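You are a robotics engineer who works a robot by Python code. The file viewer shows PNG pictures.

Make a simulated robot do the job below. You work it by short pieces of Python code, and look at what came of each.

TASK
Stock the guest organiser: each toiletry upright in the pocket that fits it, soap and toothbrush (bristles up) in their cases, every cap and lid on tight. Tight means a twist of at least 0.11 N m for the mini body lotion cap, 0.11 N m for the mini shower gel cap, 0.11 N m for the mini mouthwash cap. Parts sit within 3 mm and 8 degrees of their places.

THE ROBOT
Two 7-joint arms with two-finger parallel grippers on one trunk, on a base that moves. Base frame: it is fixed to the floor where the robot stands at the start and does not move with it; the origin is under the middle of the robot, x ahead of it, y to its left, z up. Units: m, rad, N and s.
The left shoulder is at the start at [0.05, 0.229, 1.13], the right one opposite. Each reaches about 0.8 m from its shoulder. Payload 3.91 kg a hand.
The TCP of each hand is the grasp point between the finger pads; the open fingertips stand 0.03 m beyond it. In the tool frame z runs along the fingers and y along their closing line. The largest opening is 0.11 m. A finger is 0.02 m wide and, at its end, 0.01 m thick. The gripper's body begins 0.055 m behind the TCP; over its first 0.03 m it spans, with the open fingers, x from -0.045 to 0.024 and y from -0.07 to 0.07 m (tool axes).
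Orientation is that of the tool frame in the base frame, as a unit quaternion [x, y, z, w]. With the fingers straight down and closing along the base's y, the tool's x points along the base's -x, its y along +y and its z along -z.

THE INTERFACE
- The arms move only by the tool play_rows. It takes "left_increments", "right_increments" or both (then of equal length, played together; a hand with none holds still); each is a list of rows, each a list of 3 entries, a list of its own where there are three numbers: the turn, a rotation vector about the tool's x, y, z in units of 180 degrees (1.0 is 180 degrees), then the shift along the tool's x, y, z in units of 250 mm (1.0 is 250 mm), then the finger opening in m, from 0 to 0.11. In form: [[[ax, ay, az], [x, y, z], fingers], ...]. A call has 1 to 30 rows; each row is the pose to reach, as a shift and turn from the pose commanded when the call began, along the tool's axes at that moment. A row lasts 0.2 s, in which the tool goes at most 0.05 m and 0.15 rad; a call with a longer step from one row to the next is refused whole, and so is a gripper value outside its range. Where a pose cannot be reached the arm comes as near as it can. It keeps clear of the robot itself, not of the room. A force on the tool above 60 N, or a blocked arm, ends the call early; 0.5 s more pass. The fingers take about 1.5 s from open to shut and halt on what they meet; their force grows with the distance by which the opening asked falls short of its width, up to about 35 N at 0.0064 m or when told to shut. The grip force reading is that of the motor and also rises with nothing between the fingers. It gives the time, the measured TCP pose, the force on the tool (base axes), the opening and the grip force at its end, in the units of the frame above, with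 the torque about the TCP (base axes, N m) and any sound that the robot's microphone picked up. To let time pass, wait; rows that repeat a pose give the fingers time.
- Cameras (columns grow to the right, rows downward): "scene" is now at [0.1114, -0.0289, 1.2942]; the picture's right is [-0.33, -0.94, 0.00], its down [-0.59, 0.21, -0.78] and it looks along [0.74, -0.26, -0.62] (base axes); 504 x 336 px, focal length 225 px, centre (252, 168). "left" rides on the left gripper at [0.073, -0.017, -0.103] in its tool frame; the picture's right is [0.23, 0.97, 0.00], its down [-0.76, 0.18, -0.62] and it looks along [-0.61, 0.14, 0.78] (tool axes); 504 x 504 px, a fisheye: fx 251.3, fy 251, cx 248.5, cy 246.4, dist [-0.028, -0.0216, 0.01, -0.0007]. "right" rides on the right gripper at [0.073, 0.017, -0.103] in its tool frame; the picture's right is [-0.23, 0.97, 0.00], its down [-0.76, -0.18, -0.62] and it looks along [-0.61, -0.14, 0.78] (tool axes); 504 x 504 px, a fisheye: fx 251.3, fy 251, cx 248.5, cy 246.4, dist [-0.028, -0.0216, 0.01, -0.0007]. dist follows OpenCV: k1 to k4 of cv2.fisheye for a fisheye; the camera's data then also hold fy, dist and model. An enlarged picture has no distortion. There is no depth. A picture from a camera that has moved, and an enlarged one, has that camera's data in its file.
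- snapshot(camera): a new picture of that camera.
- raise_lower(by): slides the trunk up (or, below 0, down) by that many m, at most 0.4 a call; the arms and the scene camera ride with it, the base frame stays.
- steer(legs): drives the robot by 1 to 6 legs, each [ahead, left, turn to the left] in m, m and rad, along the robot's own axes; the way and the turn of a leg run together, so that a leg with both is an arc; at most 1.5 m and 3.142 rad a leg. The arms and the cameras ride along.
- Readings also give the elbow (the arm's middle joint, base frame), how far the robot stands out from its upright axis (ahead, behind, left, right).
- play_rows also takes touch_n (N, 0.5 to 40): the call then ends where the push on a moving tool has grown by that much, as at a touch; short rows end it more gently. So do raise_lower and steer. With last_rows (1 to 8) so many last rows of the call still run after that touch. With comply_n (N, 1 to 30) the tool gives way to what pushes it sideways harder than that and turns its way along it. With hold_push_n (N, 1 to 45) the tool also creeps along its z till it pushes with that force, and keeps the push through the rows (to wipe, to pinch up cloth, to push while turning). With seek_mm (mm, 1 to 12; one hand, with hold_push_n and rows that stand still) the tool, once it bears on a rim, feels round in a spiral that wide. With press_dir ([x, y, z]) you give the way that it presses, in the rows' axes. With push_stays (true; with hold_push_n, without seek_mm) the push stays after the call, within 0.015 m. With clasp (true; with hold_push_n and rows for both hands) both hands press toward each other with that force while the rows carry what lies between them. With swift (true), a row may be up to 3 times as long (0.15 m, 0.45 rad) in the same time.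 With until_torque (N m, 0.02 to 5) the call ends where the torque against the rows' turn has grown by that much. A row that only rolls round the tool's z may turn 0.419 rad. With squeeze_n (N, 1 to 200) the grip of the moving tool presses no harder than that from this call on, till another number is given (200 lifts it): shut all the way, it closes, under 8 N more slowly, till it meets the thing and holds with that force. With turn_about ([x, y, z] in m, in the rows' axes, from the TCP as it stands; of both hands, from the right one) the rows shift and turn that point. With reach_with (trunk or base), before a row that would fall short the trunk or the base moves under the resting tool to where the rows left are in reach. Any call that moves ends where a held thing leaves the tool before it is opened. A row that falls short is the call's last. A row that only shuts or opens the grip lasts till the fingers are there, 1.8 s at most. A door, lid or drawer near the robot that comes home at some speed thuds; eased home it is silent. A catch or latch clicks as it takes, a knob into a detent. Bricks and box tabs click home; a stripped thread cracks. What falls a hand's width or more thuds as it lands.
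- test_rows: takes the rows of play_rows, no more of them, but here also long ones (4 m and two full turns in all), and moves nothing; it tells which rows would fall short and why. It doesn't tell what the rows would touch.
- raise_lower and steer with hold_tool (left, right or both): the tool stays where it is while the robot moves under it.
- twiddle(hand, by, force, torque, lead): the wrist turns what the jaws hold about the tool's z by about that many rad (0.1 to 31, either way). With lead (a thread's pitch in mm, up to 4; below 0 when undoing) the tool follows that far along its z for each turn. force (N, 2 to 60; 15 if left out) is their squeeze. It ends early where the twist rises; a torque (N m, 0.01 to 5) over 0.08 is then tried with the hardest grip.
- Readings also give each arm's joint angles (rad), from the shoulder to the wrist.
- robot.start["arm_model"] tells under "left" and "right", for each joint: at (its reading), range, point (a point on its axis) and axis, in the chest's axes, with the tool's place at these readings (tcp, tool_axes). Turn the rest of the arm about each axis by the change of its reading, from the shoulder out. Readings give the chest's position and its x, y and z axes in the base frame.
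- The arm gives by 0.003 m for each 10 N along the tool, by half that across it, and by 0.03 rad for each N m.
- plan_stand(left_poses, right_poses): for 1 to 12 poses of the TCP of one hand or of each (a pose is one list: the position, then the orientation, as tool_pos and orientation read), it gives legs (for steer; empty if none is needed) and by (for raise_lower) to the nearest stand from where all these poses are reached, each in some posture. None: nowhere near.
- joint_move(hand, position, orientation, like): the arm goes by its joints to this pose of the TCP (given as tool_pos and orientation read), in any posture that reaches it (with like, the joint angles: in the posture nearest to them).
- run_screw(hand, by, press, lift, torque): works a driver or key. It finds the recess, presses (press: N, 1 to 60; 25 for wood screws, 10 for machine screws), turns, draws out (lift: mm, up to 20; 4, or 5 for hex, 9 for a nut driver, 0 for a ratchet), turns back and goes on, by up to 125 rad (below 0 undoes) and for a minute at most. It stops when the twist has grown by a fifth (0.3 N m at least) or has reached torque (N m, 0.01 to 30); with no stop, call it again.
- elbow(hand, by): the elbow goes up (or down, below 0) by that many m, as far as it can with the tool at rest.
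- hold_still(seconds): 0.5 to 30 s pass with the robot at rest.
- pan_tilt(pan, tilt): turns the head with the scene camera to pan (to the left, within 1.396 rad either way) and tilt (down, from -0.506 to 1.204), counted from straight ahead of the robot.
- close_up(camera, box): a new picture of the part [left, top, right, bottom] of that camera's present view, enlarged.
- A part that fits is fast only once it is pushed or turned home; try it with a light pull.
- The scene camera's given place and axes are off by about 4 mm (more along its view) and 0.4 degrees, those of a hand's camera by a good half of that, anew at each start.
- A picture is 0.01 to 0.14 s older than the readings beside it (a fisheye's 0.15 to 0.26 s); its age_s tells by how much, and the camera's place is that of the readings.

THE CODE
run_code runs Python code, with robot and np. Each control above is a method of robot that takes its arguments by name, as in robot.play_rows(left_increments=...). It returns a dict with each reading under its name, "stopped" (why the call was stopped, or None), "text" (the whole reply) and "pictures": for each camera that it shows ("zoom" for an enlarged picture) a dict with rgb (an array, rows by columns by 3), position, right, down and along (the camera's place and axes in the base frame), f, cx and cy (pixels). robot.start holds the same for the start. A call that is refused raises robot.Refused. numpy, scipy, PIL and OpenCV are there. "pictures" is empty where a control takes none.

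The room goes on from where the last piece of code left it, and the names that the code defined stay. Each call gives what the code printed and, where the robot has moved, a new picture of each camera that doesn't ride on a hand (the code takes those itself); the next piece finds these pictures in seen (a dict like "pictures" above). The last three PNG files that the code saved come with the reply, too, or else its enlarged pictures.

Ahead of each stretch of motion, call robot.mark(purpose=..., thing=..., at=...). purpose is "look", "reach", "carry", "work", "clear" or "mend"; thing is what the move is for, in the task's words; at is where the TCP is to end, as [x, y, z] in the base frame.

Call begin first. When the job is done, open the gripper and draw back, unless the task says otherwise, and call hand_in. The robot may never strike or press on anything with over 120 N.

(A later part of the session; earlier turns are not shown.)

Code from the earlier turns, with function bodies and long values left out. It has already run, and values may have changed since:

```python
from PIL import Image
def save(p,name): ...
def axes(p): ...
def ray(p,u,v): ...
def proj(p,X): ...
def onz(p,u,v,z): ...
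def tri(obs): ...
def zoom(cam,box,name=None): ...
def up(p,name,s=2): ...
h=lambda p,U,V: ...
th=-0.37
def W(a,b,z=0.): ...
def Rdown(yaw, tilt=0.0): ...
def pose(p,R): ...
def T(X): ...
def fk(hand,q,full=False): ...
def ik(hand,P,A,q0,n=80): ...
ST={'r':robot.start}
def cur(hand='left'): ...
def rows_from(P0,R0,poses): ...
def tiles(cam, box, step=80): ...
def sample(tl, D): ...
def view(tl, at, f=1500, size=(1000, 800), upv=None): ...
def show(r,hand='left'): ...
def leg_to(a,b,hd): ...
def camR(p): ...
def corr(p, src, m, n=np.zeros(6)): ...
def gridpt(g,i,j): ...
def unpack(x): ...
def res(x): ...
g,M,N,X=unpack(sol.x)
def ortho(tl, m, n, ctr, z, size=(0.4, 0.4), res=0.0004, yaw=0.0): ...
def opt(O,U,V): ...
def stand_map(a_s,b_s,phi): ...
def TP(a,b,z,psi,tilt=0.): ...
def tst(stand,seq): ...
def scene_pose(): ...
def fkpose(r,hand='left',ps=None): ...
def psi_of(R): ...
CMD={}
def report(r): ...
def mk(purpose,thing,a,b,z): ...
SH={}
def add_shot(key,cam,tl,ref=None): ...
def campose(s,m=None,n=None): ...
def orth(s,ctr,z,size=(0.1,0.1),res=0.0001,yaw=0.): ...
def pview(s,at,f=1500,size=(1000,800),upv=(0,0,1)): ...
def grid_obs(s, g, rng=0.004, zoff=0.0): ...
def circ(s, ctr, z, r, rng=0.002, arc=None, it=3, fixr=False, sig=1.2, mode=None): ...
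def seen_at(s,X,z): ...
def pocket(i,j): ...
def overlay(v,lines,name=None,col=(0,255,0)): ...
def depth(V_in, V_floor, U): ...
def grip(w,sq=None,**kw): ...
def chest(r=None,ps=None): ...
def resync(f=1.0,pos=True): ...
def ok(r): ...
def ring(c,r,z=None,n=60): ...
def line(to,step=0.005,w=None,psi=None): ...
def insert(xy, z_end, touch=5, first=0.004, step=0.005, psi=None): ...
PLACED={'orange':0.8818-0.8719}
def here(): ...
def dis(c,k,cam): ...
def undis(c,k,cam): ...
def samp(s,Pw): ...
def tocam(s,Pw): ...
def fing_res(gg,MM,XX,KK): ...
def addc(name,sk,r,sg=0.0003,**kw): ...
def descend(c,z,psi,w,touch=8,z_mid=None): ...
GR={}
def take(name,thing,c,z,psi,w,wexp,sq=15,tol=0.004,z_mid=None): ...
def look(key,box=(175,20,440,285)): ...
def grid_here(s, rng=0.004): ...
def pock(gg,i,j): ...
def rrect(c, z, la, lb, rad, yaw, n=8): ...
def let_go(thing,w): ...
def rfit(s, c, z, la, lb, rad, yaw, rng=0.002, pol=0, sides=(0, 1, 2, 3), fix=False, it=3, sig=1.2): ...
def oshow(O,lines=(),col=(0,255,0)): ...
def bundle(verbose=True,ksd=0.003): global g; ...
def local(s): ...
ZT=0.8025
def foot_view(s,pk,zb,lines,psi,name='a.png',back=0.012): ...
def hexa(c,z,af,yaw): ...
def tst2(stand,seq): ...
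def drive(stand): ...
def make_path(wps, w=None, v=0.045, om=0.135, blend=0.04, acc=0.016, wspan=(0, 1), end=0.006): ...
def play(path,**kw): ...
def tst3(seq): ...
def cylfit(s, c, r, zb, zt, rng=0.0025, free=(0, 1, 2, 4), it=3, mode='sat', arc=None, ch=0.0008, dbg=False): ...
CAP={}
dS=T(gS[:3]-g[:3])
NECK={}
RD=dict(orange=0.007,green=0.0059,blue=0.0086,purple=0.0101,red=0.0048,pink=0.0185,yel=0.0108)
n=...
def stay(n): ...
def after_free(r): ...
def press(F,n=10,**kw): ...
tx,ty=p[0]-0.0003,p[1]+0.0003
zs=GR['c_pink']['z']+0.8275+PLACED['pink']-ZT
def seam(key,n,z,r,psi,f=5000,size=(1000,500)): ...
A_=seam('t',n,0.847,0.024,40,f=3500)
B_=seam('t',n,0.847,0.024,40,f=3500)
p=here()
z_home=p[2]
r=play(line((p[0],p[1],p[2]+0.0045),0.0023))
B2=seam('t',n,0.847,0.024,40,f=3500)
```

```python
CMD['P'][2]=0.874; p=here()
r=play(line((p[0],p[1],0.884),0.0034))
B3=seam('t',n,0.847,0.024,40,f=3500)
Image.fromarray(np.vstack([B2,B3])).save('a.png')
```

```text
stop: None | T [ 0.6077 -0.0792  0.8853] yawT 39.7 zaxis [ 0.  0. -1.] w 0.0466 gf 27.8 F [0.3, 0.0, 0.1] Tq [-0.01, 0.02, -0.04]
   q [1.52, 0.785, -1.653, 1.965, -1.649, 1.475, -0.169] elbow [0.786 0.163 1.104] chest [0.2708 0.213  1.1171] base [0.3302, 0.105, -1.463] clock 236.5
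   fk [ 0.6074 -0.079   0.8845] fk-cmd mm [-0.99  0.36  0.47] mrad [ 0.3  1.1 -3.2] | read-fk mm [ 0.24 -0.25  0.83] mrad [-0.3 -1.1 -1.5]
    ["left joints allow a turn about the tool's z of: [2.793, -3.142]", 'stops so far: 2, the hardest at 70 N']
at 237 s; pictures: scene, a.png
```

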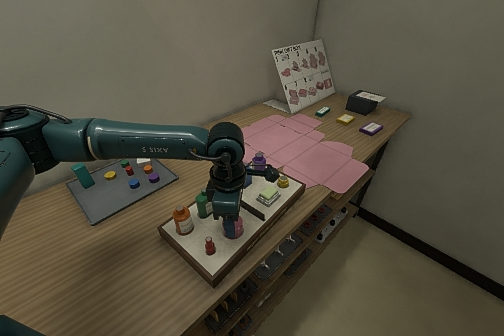

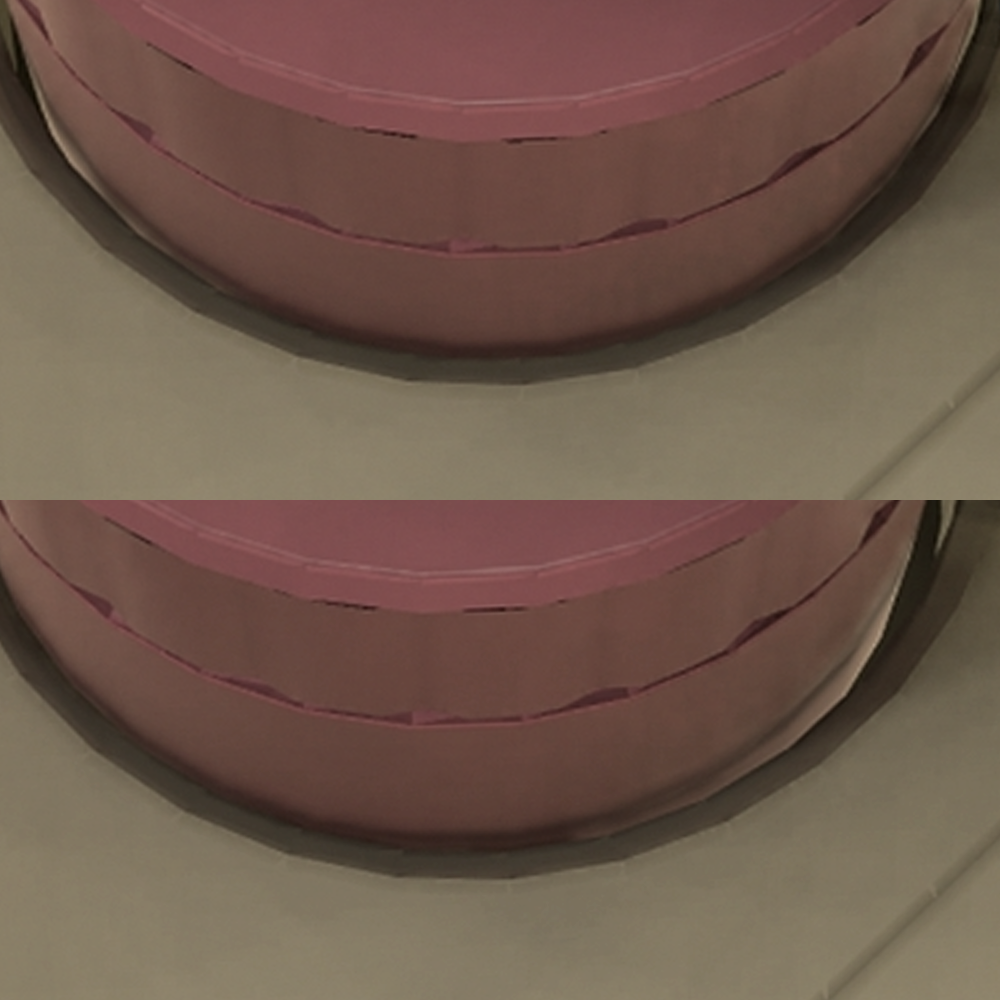

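```python
p=here(); mk('carry','pink jar',p[0]+0.0005,p[1],0.8805)
r=play(line((p[0]+0.0005,p[1]-0.0003,0.876),0.003),touch_n=4); print('vs home mm',(here()[2]-z_home)*1e3)
Ow=orth(SH['L30'],(1.062,-0.062),0.822,size=(0.09,0.09),res=0.00015); save(Ow,'b.png')
if abs(here()[2]-z_home)<0.0015:
    r=let_go('pink jar lid',0.062); p=here(); c=CAP['orange']
    mk('reach','shampoo cap',c[0],c[1],0.836)
    r=play(make_path([(p[0],p[1],0.965,40),(0.80,-0.02,0.96,28),(c[0],c[1],0.882,12)],w=0.04,blend=[0.025,0.1],wspan=(0.25,1)))
    s=look('L32',(150,110,360,285))
    f=cylfit(s,c,0.013,ZT,0.8208); print(f); c=f[0]
    O=orth(s,c,0.815,size=(0.14,0.14),res=0.00015,yaw=12); save(O,'a.png')
```

```text
stop: stopped in row 3 (left hand): the force on the tool changed by as much as was asked; the commanded pose now lies on the row's line, as far along as the tool got | T [ 0.6095 -0.0799  0.8806] yawT 39.7 zaxis [ 0.  0. -1.] w 0.0466 gf 26.9 F [0.1, 0.3, -0.4] Tq [0.0, 0.0, -0.02]
   q [1.511, 0.785, -1.656, 1.958, -1.66, 1.468, -0.173] elbow [0.788 0.16  1.102] chest [0.2708 0.2131 1.1171] base [0.3302, 0.105, -1.463] clock 237.8
   fk [ 0.6092 -0.08    0.8802] fk-cmd mm [ 0.29 -0.34  4.17] mrad [-1.4 -0.5 -1.5] | read-fk mm [0.32 0.09 0.43] mrad [ 1.4  0.5 -3.3]
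    ["left joints allow a turn about the tool's z of: [2.793, -3.142]", 'stops so far: 2, the hardest at 70 N', "stopped in row 3 (left hand): the force on the tool changed by as much as was asked; the commanded pose now lies on the row's line, as far along as the tool got"]
vs home mm -0.36467891582825374
stop: None | T [ 0.6095 -0.0799  0.8807] yawT 39.7 zaxis [ 0.  0. -1.] w 0.0624 gf 0.1 F [-0.6, 0.4, 0.8] Tq [0.03, 0.0, 0.02]
   q [1.511, 0.785, -1.656, 1.958, -1.66, 1.468, -0.173] elbow [0.788 0.16  1.102] chest [0.2708 0.2131 1.1172] base [0.3302, 0.105, -1.463] clock 238.4
   fk [ 0.6092 -0.08    0.8803] fk-cmd mm [ 0.57 -0.56  0.13] mrad [-1.3 -0.4 -1.5] | read-fk mm [0.3  0.16 0.45] mrad [ 1.3  0.4 -3.3]
    ["left joints allow a turn about the tool's z of: [2.793, -3.142]", 'stops so far: 2, the hardest at 70 N']
stop: None | T [ 1.0002 -0.0501  0.8817] yawT 11.8 zaxis [ 0.003  0.003 -1.   ] w 0.0398 gf 0.1 F [0.1, -0.4, 0.1] Tq [0.02, -0.01, 0.02]
   q [1.473, 0.773, -1.55, 0.52, -1.567, 1.487, -2.096] elbow [0.785 0.158 1.096] chest [0.2705 0.2129 1.1194] base [0.3302, 0.105, -1.463] clock 241.7
   fk [ 0.9997 -0.0505  0.882 ] fk-cmd mm [-1.19 -0.64 -0.04] mrad [ 2.7 -1.6 -2.5] | read-fk mm [ 0.54  0.39 -0.26] mrad [ 0.3 -1.7 -1.1]
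    ["left joints allow a turn about the tool's z of: [0.873, -5.061]", 'stops so far: 2, the hardest at 70 N']
(array([ 0.9997, -0.0492,  0.0133,  0.8025,  0.8195]), 0.091, 0.95)
at 242 s; pictures: scene, b.png, a.png
```

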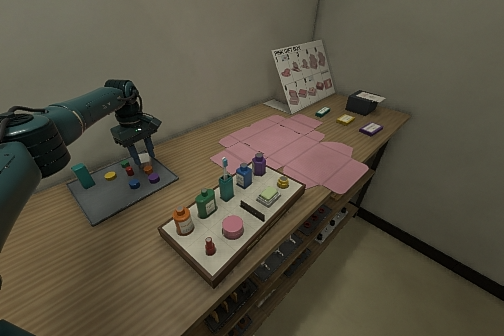

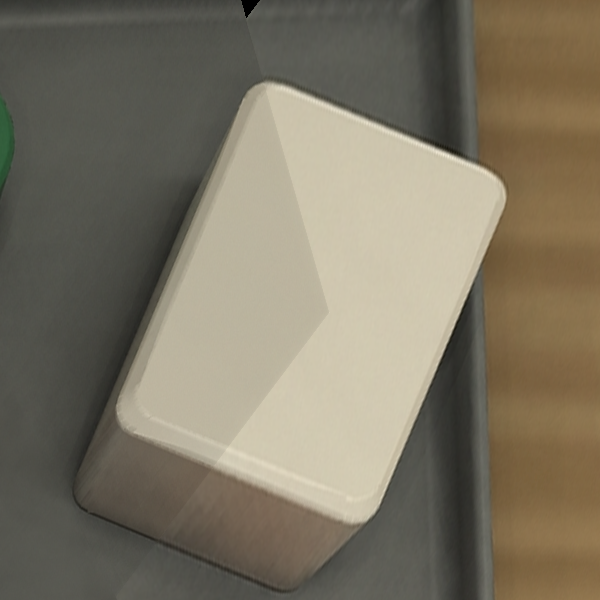

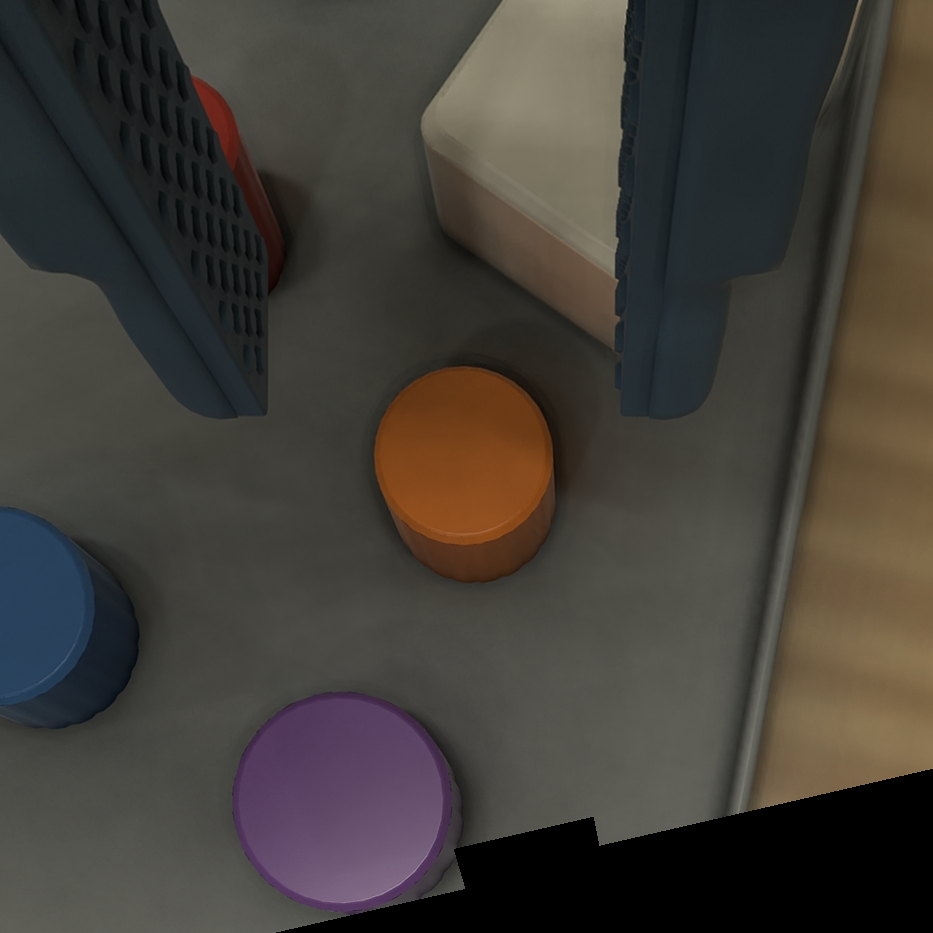

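```python
RN=dict(orange=0.009,green=0.008,blue=0.0106,purple=0.012,red=0.0068,yel=0.0128)
def cap_look(name,psi,rc,hc,key):
    n=NECK[name]; s=look(key,(160,100,340,290)); P,R=s['ref']; zb=ZT+T(P)[2]-GR['c_'+name]['z']
    cc=n[:2]-0.004*np.array([np.cos(np.radians(psi)),np.sin(np.radians(psi))])
    O=orth(s,cc,zb,size=(0.055,0.05),res=0.00006,yaw=psi)
    A_=oshow(O,[ring(n,RD[name]),ring(n,RN[name],n[2]-0.002),ring(n,rc,zb),ring(n,rc,zb+hc-0.0008)])
    ps=scene_pose(); uv=proj(ps,W(*n)); sS=add_shot(key+'s','S',tiles('scene',[uv[0]-42,uv[1]-28,uv[0]+42,uv[1]+28])); vS=pview(sS,n,f=8000,size=(700,A_.shape[0]))
    B_=np.array(overlay(vS,[ring(n+dS,RN[name],n[2]-0.002),ring(n+dS,rc,zb)]))
    Image.fromarray(np.hstack([A_,B_])).save('a.png'); print('tool',T(P),'neck',n,'cap bottom z',zb); return s,sS,zb
if take('c_orange','shampoo cap',c,0.8348,12,0.04,0.026,sq=30):
    n=NECK['orange']; zh=GR['c_orange']['z']+(n[2]+0.007-ZT); mk('carry','shampoo cap',n[0],n[1],zh)
    r=play(make_path([(c[0],c[1],0.90,12),(0.85,-0.02,0.97,42),(n[0],n[1],0.972,70),(n[0],n[1],zh,70)],blend=[0.03,0.1,0.02]))
    if ok(r): s,sS,zb=cap_look('orange',70,0.0131,0.0175,'L33')
```

```text
stop: None | T [ 0.9995 -0.0503  0.8356] yawT 12.0 zaxis [ 0.  0. -1.] w 0.0398 gf 0.2 F [-0.1, 0.6, -1.2] Tq [0.02, -0.01, -0.01]
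   q [1.382, 0.719, -1.538, 0.419, -1.545, 1.405, -2.145] elbow [0.778 0.145 1.076] chest [0.2706 0.2131 1.1194] base [0.3302, 0.105, -1.463] clock 244.0
   fk [ 0.9993 -0.05    0.8347] fk-cmd mm [-0.44 -0.76 -0.06] mrad [ 1.7  0.5 -0.9] | read-fk mm [ 0.21 -0.27  0.86] mrad [-1.7 -0.5  1.3]
    ["left joints allow a turn about the tool's z of: [0.873, -5.061]", 'stops so far: 2, the hardest at 70 N']
stop: None | T [ 0.9995 -0.0503  0.8354] yawT 12.0 zaxis [ 0.  0. -1.] w 0.0248 gf 26.9 F [0.1, -0.2, -0.2] Tq [-0.03, -0.02, 0.01]
   q [1.382, 0.719, -1.538, 0.419, -1.545, 1.405, -2.145] elbow [0.778 0.145 1.076] chest [0.2706 0.2131 1.1194] base [0.3302, 0.105, -1.463] clock 244.9
   fk [ 0.9993 -0.05    0.8348] fk-cmd mm [-0.41 -0.77 -0.01] mrad [ 1.6  0.5 -0.9] | read-fk mm [ 0.18 -0.27  0.61] mrad [-1.6 -0.5  1.3]
    ["left joints allow a turn about the tool's z of: [0.873, -5.061]", 'stops so far: 2, the hardest at 70 N']
stop: None | T [ 0.6949 -0.0029  0.9444] yawT 70.0 zaxis [-0.001  0.001 -1.   ] w 0.0248 gf 26.8 F [-0.2, 0.6, 0.8] Tq [-0.03, -0.02, 0.03]
   q [1.637, 1.161, -1.59, 2.094, -1.527, 1.593, 0.108] elbow [0.808 0.275 1.126] chest [0.2705 0.2132 1.1174] base [0.3302, 0.105, -1.463] clock 247.8
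   fk [ 0.6937 -0.0034  0.9448] fk-cmd mm [ 0.06 -1.11  0.47] mrad [0.  0.6 2.1] | read-fk mm [ 1.16  0.45 -0.36] mrad [ 1.4  0.9 -2.6]
    ["left joints allow a turn about the tool's z of: [2.967, -2.793]", 'stops so far: 2, the hardest at 70 N']
tool [ 0.6937 -0.0034  0.9448] neck [ 0.6937 -0.0023  0.905 ] cap bottom z 0.9124731896987017
at 248 s; pictures: scene, a.png
```

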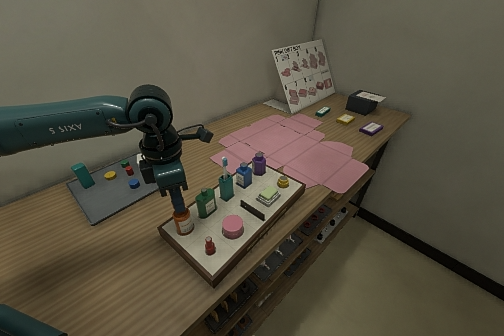

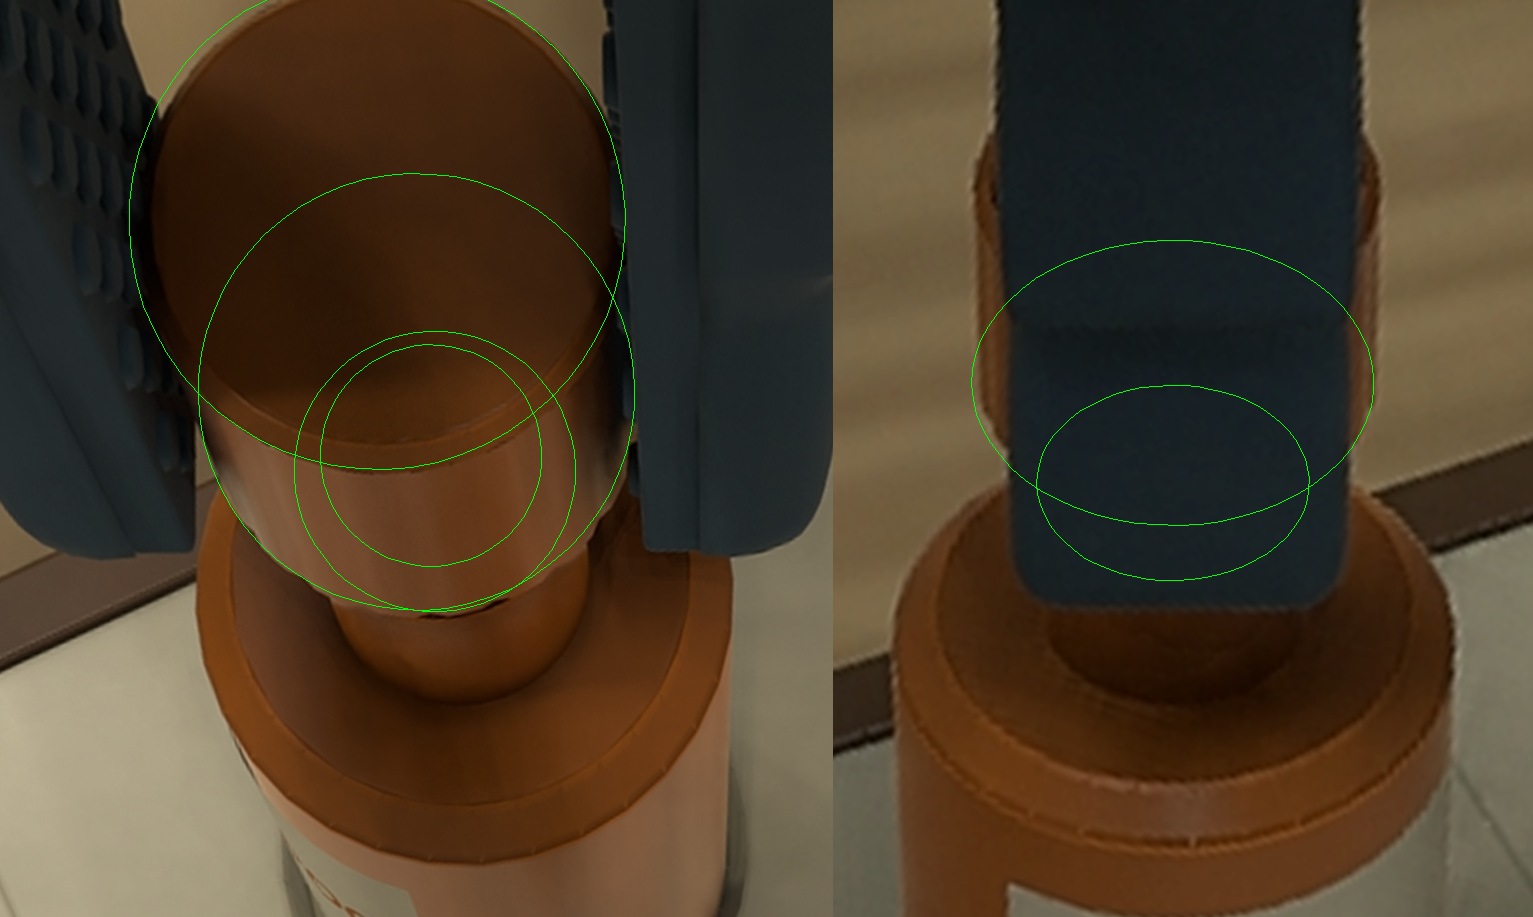

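```python
def press(F,n=8,**kw):
    z0=CMD['P'][2]; r=robot.play_rows(left_increments=stay(n),hold_push_n=F,**kw); report(r); print('   mean force',r.get('left_mean force'))
    ST['z_home']=ST['fk'][0][2]; CMD['P'][2]=ST['fk'][0][2]-r['left_ft_force'][2]/2050.; return r
def unload():
    p=here(); r=play(line((p[0],p[1],ST['z_home']+0.0003),0.004))
    if abs(r['left_ft_force'][2])<1.5: CMD['P'][2]=ST['fk'][0][2]
    else: CMD['P'][2]=ST['fk'][0][2]-r['left_ft_force'][2]/2050.
    return r
p=here(); tx,ty=p[0]+0.0002,p[1]; zs=GR['c_orange']['z']+NECK['orange'][2]-0.0155-ZT
mk('carry','shampoo cap',tx,ty,zs)
r=insert((tx,ty),zs-0.005,touch=5,first=0.002,step=0.004); print('above seat mm',(here()[2]-zs)*1e3)
if r['stopped'] and here()[2]-zs<0.005:
    mk('work','shampoo cap',tx,ty,zs); r=press(22); print('above seat mm',(ST['z_home']-zs)*1e3)
Image.fromarray(seam('t',NECK['orange'],0.892,0.012,70,f=3000,size=(900,700))).save('a.png')
```

```text
stop: stopped in row 8 (left hand): the force on the tool changed by as much as was asked; the commanded pose now lies on the row's line, as far along as the tool got | T [ 0.6938 -0.0021  0.9227] yawT 70.0 zaxis [-0.001  0.001 -1.   ] w 0.0248 gf 27.2 F [-0.8, -0.1, -1.4] Tq [-0.01, 0.0, 0.0]
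   q [1.59, 1.162, -1.607, 2.098, -1.574, 1.55, 0.106] elbow [0.808 0.272 1.12 ] chest [0.2705 0.2133 1.1173] base [0.3302, 0.105, -1.463] clock 249.9
   fk [ 0.6931 -0.003   0.924 ] fk-cmd mm [-0.72 -0.73  7.17] mrad [-0.7  0.1 -2.5] | read-fk mm [ 0.65  0.93 -1.26] mrad [2.1 1.4 2.1]
    ["left joints allow a turn about the tool's z of: [2.967, -2.793]", 'heard: snap', 'stops so far: 2, the hardest at 70 N', "stopped in row 8 (left hand): the force on the tool changed by as much as was asked; the commanded pose now lies on the row's line, as far along as the tool got"]
above seat mm 2.1748465545219364
stop: None | T [ 0.6941 -0.0044  0.9238] yawT 70.0 zaxis [ 0.001 -0.007 -1.   ] w 0.0248 gf 27.4 F [0.5, 2.0, 21.2] Tq [0.1, -0.02, 0.01]
   q [1.583, 1.164, -1.606, 2.096, -1.583, 1.543, 0.105] elbow [0.812 0.276 1.121] chest [0.2697 0.2138 1.1186] base [0.3302, 0.105, -1.463] clock 251.7
   fk [ 0.6937 -0.0032  0.9229] fk-cmd mm [-0.18 -0.91 -1.11] mrad [-6.8 -3.3  0.3] | read-fk mm [ 0.37 -1.24  0.95] mrad [-0.3  1.8 -0.8]
    ["left joints allow a turn about the tool's z of: [2.967, -2.793]", 'stops so far: 2, the hardest at 70 N']
   mean force [0.97, 2.2, 18.4]
above seat mm 1.0613855175154452
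at 252 s; pictures: scene, a.png
```

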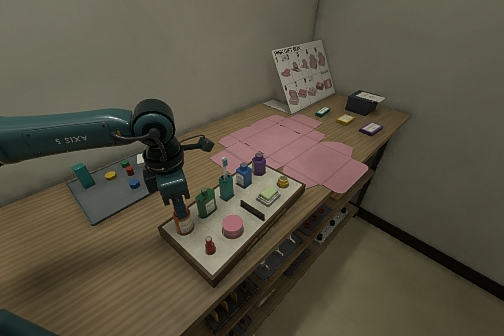

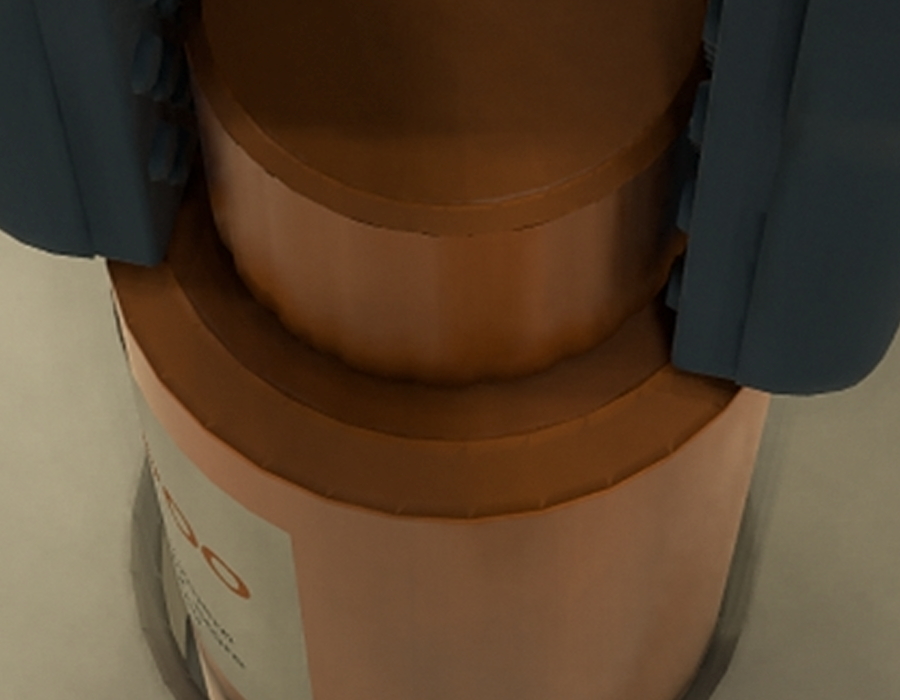

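```python
p=here(); mk('clear','shampoo cap',p[0],p[1],0.975)
r=unload(); r=grip(0.04); p=here(); c=CAP['red']
mk('reach','lip salve cap',c[0],c[1],0.838)
r=play(make_path([(p[0],p[1],0.975,70),(0.86,0.0,0.96,67),(c[0],c[1],0.888,65)],w=0.034,blend=[0.02,0.1],wspan=(0.25,1)))
s=look('L34',(130,110,360,285))
f=cylfit(s,c,0.0098,ZT,0.8286); print(f); c=f[0]
O=orth(s,c,0.82,size=(0.14,0.14),res=0.00015,yaw=65); save(O,'a.png')
```

```text
stop: None | T [ 0.6945 -0.0041  0.9241] yawT 70.0 zaxis [-0.003 -0.003 -1.   ] w 0.0248 gf 27.5 F [-2.3, 0.5, 0.2] Tq [0.03, 0.12, -0.03]
   q [1.585, 1.164, -1.6, 2.098, -1.574, 1.548, 0.105] elbow [0.812 0.276 1.121] chest [0.2718 0.2128 1.1184] base [0.3302, 0.1049, -1.463] clock 252.6
   fk [ 0.6932 -0.0036  0.9241] fk-cmd mm [-0.67 -1.34  0.91] mrad [-4.9  2.8 -1.7] | read-fk mm [ 1.3  -0.54  0.04] mrad [ 2.  -0.   1.2]
    ["left joints allow a turn about the tool's z of: [2.967, -2.793]", 'stops so far: 2, the hardest at 70 N']
stop: None | T [ 0.6937 -0.002   0.9253] yawT 70.0 zaxis [-0.003 -0.003 -1.   ] w 0.04 gf 0.1 F [-0.1, 0.3, 0.0] Tq [-0.01, 0.03, 0.0]
   q [1.583, 1.166, -1.6, 2.096, -1.574, 1.548, 0.103] elbow [0.812 0.276 1.121] chest [0.2718 0.213  1.1187] base [0.3302, 0.105, -1.463] clock 253.1
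   fk [ 0.6941 -0.003   0.9237] fk-cmd mm [ 0.26 -0.73 -0.34] mrad [-3.2  3.7  0.5] | read-fk mm [-0.47  0.99  1.58] mrad [ 0.4 -0.9 -1. ]
    ["left joints allow a turn about the tool's z of: [2.967, -2.793]", 'stops so far: 2, the hardest at 70 N']
stop: None | T [ 1.0307 -0.0027  0.8877] yawT 65.2 zaxis [-0.    -0.003 -1.   ] w 0.0338 gf 0.0 F [0.2, 0.1, 0.8] Tq [-0.01, 0.0, 0.04]
   q [1.473, 0.852, -1.539, 0.483, -1.56, 1.492, -1.281] elbow [0.793 0.183 1.101] chest [0.2703 0.213  1.1208] base [0.3302, 0.105, -1.463] clock 256.0
   fk [ 1.0306 -0.0024  0.8876] fk-cmd mm [-0.5  -0.7  -0.41] mrad [-3.9  0.7  4.3] | read-fk mm [ 0.13 -0.21  0.11] mrad [ 1.  -0.6  0. ]
    ["left joints allow a turn about the tool's z of: [1.745, -4.189]", 'stops so far: 2, the hardest at 70 N']
(array([ 1.0298, -0.0016,  0.01  ,  0.8025,  0.8281]), 0.057, 0.97)
at 256 s; pictures: scene, a.png
```

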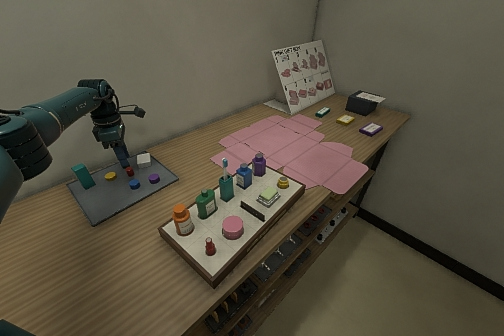

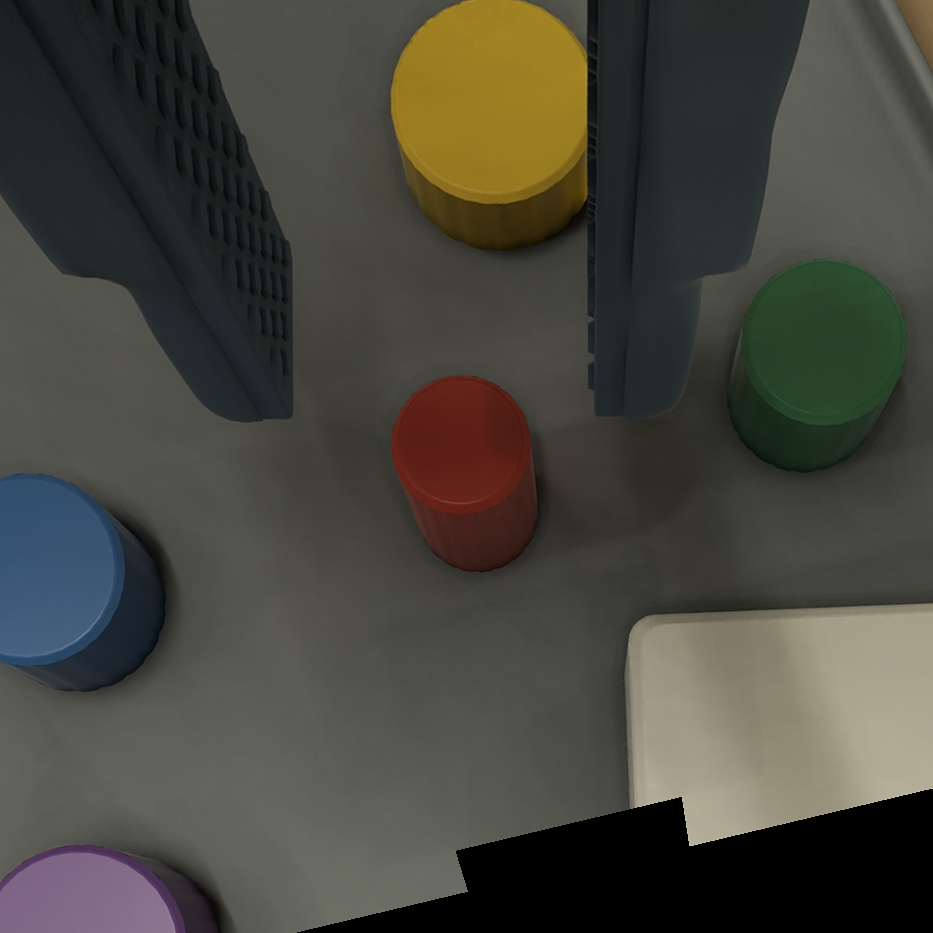

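```python
if take('c_red','lip salve cap',c,0.8385,65,0.034,0.0192,sq=30):
    n=NECK['red']; zh=GR['c_red']['z']+(n[2]+0.007-ZT); mk('carry','lip salve cap',n[0],n[1],zh)
    r=play(make_path([(c[0],c[1],0.90,65),(0.82,0.0,0.972,63),(n[0],n[1]+0.0005,0.972,62),(n[0],n[1]+0.0005,zh,62)],blend=[0.03,0.1,0.03]))
    if ok(r): s,sS,zb=cap_look('red',62,0.0098,0.026,'L35')
```

```text
stop: None | T [ 1.0299 -0.0022  0.8381] yawT 64.7 zaxis [-0.002 -0.004 -1.   ] w 0.0338 gf 0.0 F [-1.0, -0.2, -0.3] Tq [-0.04, -0.01, -0.03]
   q [1.372, 0.789, -1.524, 0.368, -1.531, 1.405, -1.346] elbow [0.784 0.164 1.076] chest [0.2703 0.2129 1.1208] base [0.3302, 0.105, -1.463] clock 258.4
   fk [ 1.0303 -0.0018  0.8377] fk-cmd mm [ 0.5  -0.19 -0.82] mrad [-1.5  0.  -3.7] | read-fk mm [-0.42 -0.43  0.42] mrad [-2.7  1.5 -0.9]
    ["left joints allow a turn about the tool's z of: [1.571, -4.363]", 'stops so far: 2, the hardest at 70 N']
stop: None | T [ 1.0299 -0.0025  0.8394] yawT 64.7 zaxis [-0.002 -0.004 -1.   ] w 0.0185 gf 27.8 F [0.0, -0.2, 0.2] Tq [0.01, 0.03, 0.03]
   q [1.374, 0.789, -1.524, 0.37, -1.531, 1.407, -1.344] elbow [0.787 0.169 1.076] chest [0.2703 0.213  1.1208] base [0.3302, 0.105, -1.463] clock 259.3
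   fk [ 1.0299 -0.0026  0.8387] fk-cmd mm [ 0.07 -0.96  0.2 ] mrad [-2.4  0.9 -3.7] | read-fk mm [0.02 0.02 0.7 ] mrad [-1.8  0.7 -0.9]
    ["left joints allow a turn about the tool's z of: [1.571, -4.363]", 'stops so far: 2, the hardest at 70 N']
stop: None | T [ 0.6044 -0.0093  0.9192] yawT 61.9 zaxis [ 0.003 -0.    -1.   ] w 0.0186 gf 27.6 F [1.0, -0.1, -0.6] Tq [0.01, -0.03, 0.01]
   q [1.609, 0.969, -1.63, 2.241, -1.574, 1.536, 0.305] elbow [0.8   0.214 1.119] chest [0.271  0.2112 1.1127] base [0.3302, 0.105, -1.463] clock 262.8
   fk [ 0.6031 -0.0094  0.9184] fk-cmd mm [-0.06 -0.49 -1.23] mrad [-1.4 -2.2  0.5] | read-fk mm [1.28 0.13 0.84] mrad [ 1.2 -0.6 -1.4]
    ["left joints allow a turn about the tool's z of: [3.316, -2.618]", 'stops so far: 2, the hardest at 70 N']
tool [ 0.6031 -0.0094  0.9184] neck [ 0.6031 -0.0094  0.8764] cap bottom z 0.8821620035558431
at 263 s; pictures: scene, a.png
```

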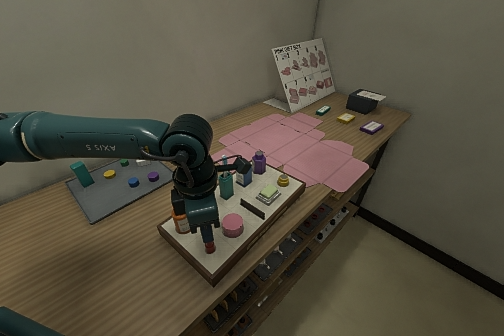

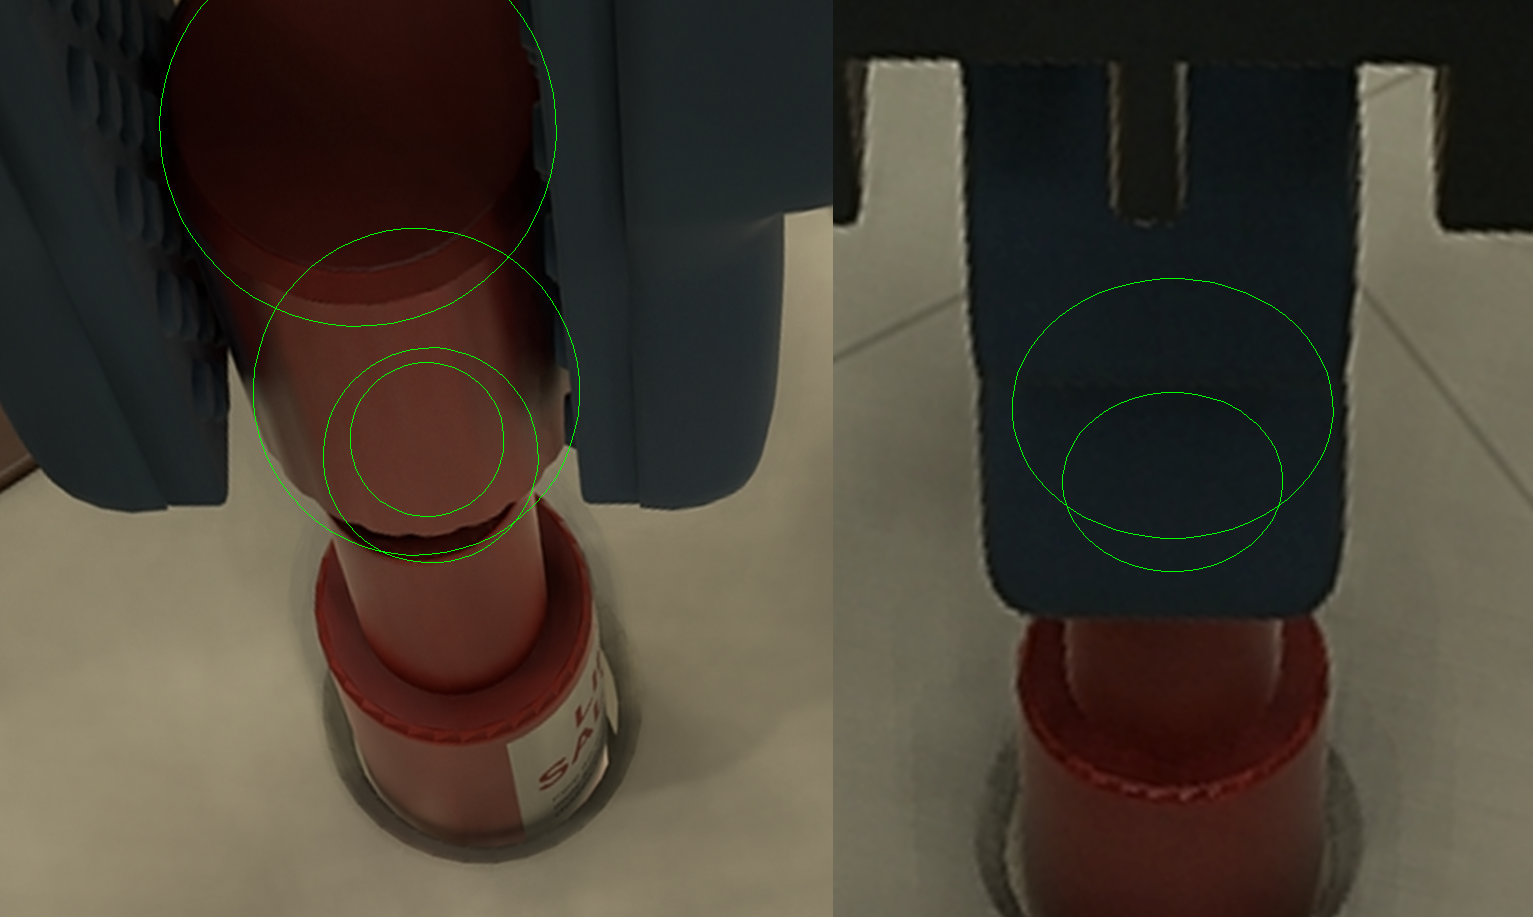

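```python
p=here(); tx,ty=p[0]+0.0003,p[1]-0.0011; zs=GR['c_red']['z']+NECK['red'][2]-0.0235-ZT
mk('carry','lip salve cap',tx,ty,zs)
r=insert((tx,ty),zs-0.005,touch=6,first=0.002,step=0.004); print('above seat mm',(here()[2]-zs)*1e3)
if r['stopped'] and here()[2]-zs<0.004:
    mk('work','lip salve cap',tx,ty,zs); r=press(20,7); print('above seat mm',(ST['z_home']-zs)*1e3)
Image.fromarray(seam('t',NECK['red'],0.856,0.008,62,f=3000,size=(900,700))).save('a.png')
```

```text
stop: stopped in row 10 (left hand): the force on the tool changed by as much as was asked; the commanded pose now lies on the row's line, as far along as the tool got | T [ 0.6033 -0.0103  0.8918] yawT 61.9 zaxis [ 0.003 -0.    -1.   ] w 0.0186 gf 28.0 F [-0.6, -0.5, -1.0] Tq [0.0, -0.02, -0.04]
   q [1.548, 0.958, -1.662, 2.231, -1.653, 1.494, 0.309] elbow [0.802 0.212 1.106] chest [0.2708 0.2113 1.1126] base [0.3302, 0.105, -1.463] clock 265.3
   fk [ 0.6021 -0.011   0.8913] fk-cmd mm [-1.32 -0.98  7.25] mrad [-1.5 -4.3 -1. ] | read-fk mm [1.16 0.65 0.46] mrad [1.3 1.5 0.1]
    ["left joints allow a turn about the tool's z of: [3.316, -2.618]", 'heard: snap', 'stops so far: 2, the hardest at 70 N', "stopped in row 10 (left hand): the force on the tool changed by as much as was asked; the commanded pose now lies on the row's line, as far along as the tool got"]
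above seat mm 2.2496371658138337
stop: None | T [ 0.6029 -0.0113  0.8904] yawT 62.1 zaxis [ 0.005 -0.009 -1.   ] w 0.0186 gf 28.0 F [0.2, 0.8, 19.8] Tq [0.13, -0.01, 0.0]
   q [1.541, 0.962, -1.66, 2.229, -1.66, 1.491, 0.305] elbow [0.804 0.214 1.105] chest [0.27   0.2133 1.1127] base [0.3302, 0.105, -1.463] clock 266.9
   fk [ 0.603  -0.0109  0.8904] fk-cmd mm [-0.48 -0.83 -0.95] mrad [-5.1 -4.9  0.5] | read-fk mm [-0.05 -0.49  0.01] mrad [-3.7 -0.2  0.5]
    ["left joints allow a turn about the tool's z of: [3.316, -2.618]", 'stops so far: 2, the hardest at 70 N']
   mean force [0.44, 1.66, 17.14]
above seat mm 1.2990787743222265
at 267 s; pictures: scene, a.png
```

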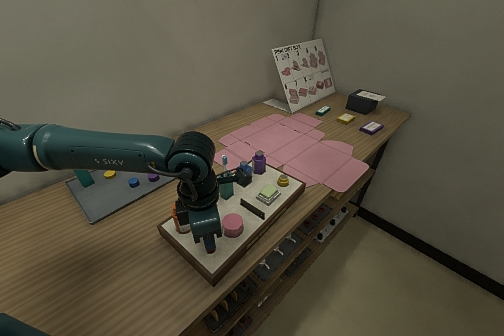

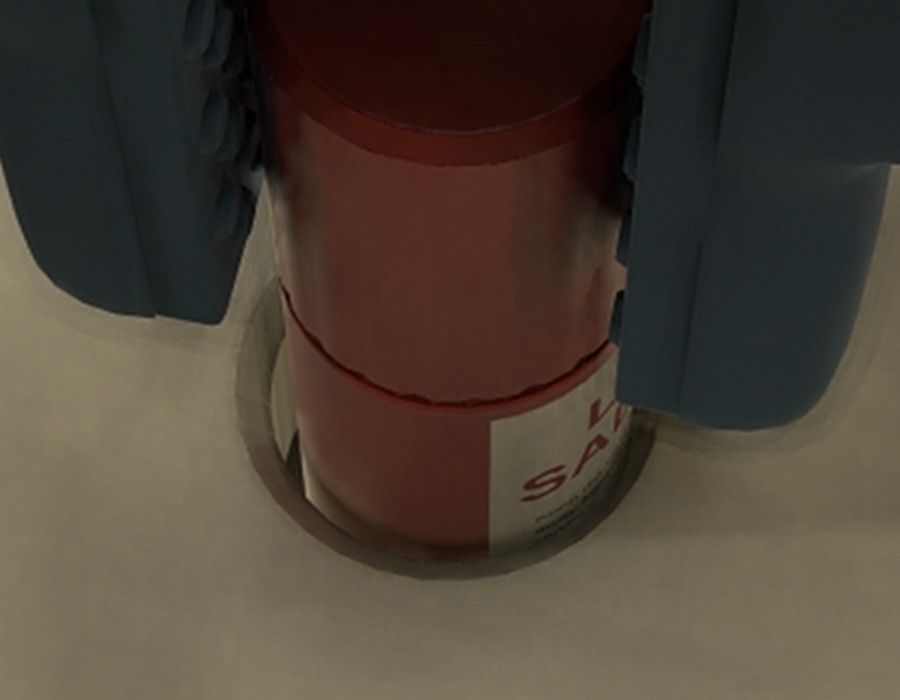

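```python
p=here(); mk('clear','lip salve cap',p[0],p[1],0.965)
r=unload(); r=grip(0.034); p=here(); c=CAP['blue']
mk('reach','body lotion cap',c[0],c[1],0.837)
r=play(make_path([(p[0],p[1],0.968,62),(0.80,0.0,0.965,62),(c[0],c[1],0.89,62)],w=0.044,blend=[0.025,0.1],wspan=(0.25,1)))
def legs_via(pts):
    c0,R0=chest(); xy=c0[:2].copy(); h0=R0.as_euler('zyx')[0]; out=[]
    for a,b,phi in pts:
        hd=th-np.radians(phi); D=W(a,b)[:2]-xy; d=hd-h0; c_,s_=np.cos(-h0-d/2),np.sin(-h0-d/2)
        v=np.array([c_*D[0]-s_*D[1],s_*D[0]+c_*D[1]])/np.sinc(d/2/np.pi); out.append([float(v[0]),float(v[1]),float(d)]); xy=W(a,b)[:2]; h0=hd
    return out
if ok(r):
    lg=legs_via([(0.262,0.16,70),(0.265,0.09,78)]); print(lg)
    r=robot.steer(legs=lg,hold_tool='left'); report(r); c1,R1=chest(); print('base',T(c1),np.degrees(R1.as_euler('zyx')[0]-th),'shoulder',T(c1+R1.apply([0.05,0.229,0])))
```

```text
stop: None | T [ 0.6029 -0.0104  0.8917] yawT 62.1 zaxis [ 0.003 -0.003 -1.   ] w 0.0186 gf 27.9 F [0.7, -0.3, 0.4] Tq [0.02, -0.02, 0.01]
   q [1.545, 0.962, -1.656, 2.231, -1.651, 1.497, 0.305] elbow [0.803 0.216 1.104] chest [0.2695 0.2119 1.1122] base [0.3302, 0.105, -1.463] clock 267.8
   fk [ 0.6031 -0.0106  0.8919] fk-cmd mm [-0.37 -0.6   1.22] mrad [-1.1 -2.9 -0.7] | read-fk mm [-0.2   0.22 -0.21] mrad [-1.9  0.2  1.7]
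    ["left joints allow a turn about the tool's z of: [3.316, -2.618]", 'stops so far: 2, the hardest at 70 N']
stop: None | T [ 0.6027 -0.0103  0.8921] yawT 62.1 zaxis [ 0.003 -0.003 -1.   ] w 0.0338 gf 0.1 F [0.0, -0.2, -0.3] Tq [-0.01, -0.01, -0.02]
   q [1.545, 0.962, -1.656, 2.231, -1.651, 1.497, 0.307] elbow [0.803 0.216 1.104] chest [0.2695 0.212  1.1124] base [0.3302, 0.105, -1.463] clock 268.4
   fk [ 0.603  -0.0106  0.8921] fk-cmd mm [-0.4  -0.62  0.19] mrad [-1.1 -2.9  1.2] | read-fk mm [-0.31  0.3  -0.  ] mrad [-1.9  0.2 -0.3]
    ["left joints allow a turn about the tool's z of: [3.316, -2.618]", 'stops so far: 2, the hardest at 70 N']
stop: None | T [0.9652 0.0114 0.8907] yawT 62.1 zaxis [ 0.002 -0.006 -1.   ] w 0.0439 gf 0.1 F [0.8, 0.4, 0.2] Tq [0.04, -0.03, -0.01]
   q [1.496, 1.136, -1.571, 1.131, -1.569, 1.492, -0.972] elbow [0.81  0.265 1.104] chest [0.27   0.2127 1.1127] base [0.3302, 0.105, -1.463] clock 271.4
   fk [0.9644 0.011  0.8898] fk-cmd mm [-0.33 -1.36 -0.22] mrad [-3.6 -0.5  0.2] | read-fk mm [0.82 0.44 0.92] mrad [-2.2 -2.   0.8]
    ["left joints allow a turn about the tool's z of: [1.92, -3.84]", 'stops so far: 2, the hardest at 70 N']
[[0.04441960184760635, -0.029086348746502864, -0.129309373648256], [0.06817059315711714, -0.01642416813574565, -0.13962634015954611]]
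stop: None | T [0.9644 0.0127 0.8907] yawT 61.9 zaxis [ 0.001  0.001 -1.   ] w 0.0439 gf 0.1 F [0.2, 0.1, 0.0] Tq [0.02, 0.0, -0.01]
   q [1.494, 1.927, -1.632, 1.506, -1.536, 1.44, -1.126] elbow [0.774 0.239 1.119] chest [0.2651 0.089  1.1131] base [0.2771, -0.0163, -1.727] clock 274.9
   fk [0.9652 0.0118 0.8899] fk-cmd mm [ 0.48 -0.56 -0.06] mrad [ 0.8 -0.5 -0.8] | read-fk mm [-0.82  0.93  0.76] mrad [ 0.5 -1.  -0.1]
    ['stops so far: 2, the hardest at 70 N']
base [0.2657 0.0896 1.1128] -77.82797289427533 shoulder [0.5001 0.089  1.1128]
at 275 s; pictures: scene
```

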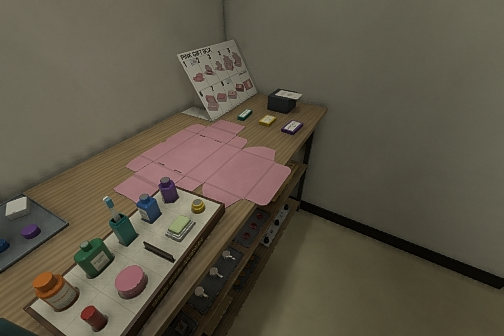

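```python
s=look('L36',(110,60,400,285))
f=cylfit(s,CAP['blue'],0.0145,ZT,0.82); print('blue',f); c=f[0]
fp=cylfit(s,CAP['purple'],0.016,ZT,0.82); print('purple',fp)
sS=add_shot('S10','S',tiles('scene',[20,170,230,336])); gS=grid_here(sS); dS10=T(gS[:3]-g[:3])
for n_ in ('green','blue','purple','yel'):
    o=circ(sS,NECK[n_]+dS10,NECK[n_][2]+dS10[2],RD[n_],mode='sat',rng=0.003,sig=3); print(n_,o[0]-dS10,NECK[n_],o[1:])
dS=dS10
vS=pview(sS,(0.68,-0.15,0.89),f=2200,size=(1300,1000)); save(vS,'a.png')
v6=pview(SH['S8'],(0.704,-0.142,0.95),f=6000,size=(500,500)); v10=pview(sS,(0.704,-0.142,0.95),f=6000,size=(500,500)); Image.fromarray(np.hstack([v6['rgb'],v10['rgb']])).save('b.png')
```

```text
blue (array([0.9636, 0.014 , 0.0146, 0.8025, 0.8199]), 0.071, 0.96)
purple (array([ 0.9467, -0.0399,  0.0177,  0.8025,  0.8033]), 0.033, 1.0)
grid here: n 44 15 shift mm [-0.08  1.14  0.57] yaw 4.80 rms mm 0.018
green [ 0.6991 -0.0719  0.9091] [ 0.6991 -0.0719  0.9091] (np.float64(0.005915510132360278), 0.031580302814373136, 1.0)
blue [ 0.7108 -0.212   0.9025] [ 0.7108 -0.2123  0.9025] (np.float64(0.008515117652312366), 0.048379572480183236, 1.0)
purple [ 0.7165 -0.2802  0.8995] [ 0.7166 -0.2801  0.8995] (np.float64(0.010111292965752416), 0.031142556687242508, 1.0)
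yel [ 0.6262 -0.2883  0.858 ] [ 0.6263 -0.288   0.858 ] (np.float64(0.01028300772749863), 0.09737415117447693, 1.0)
at 275 s; pictures: a.png, b.png
```

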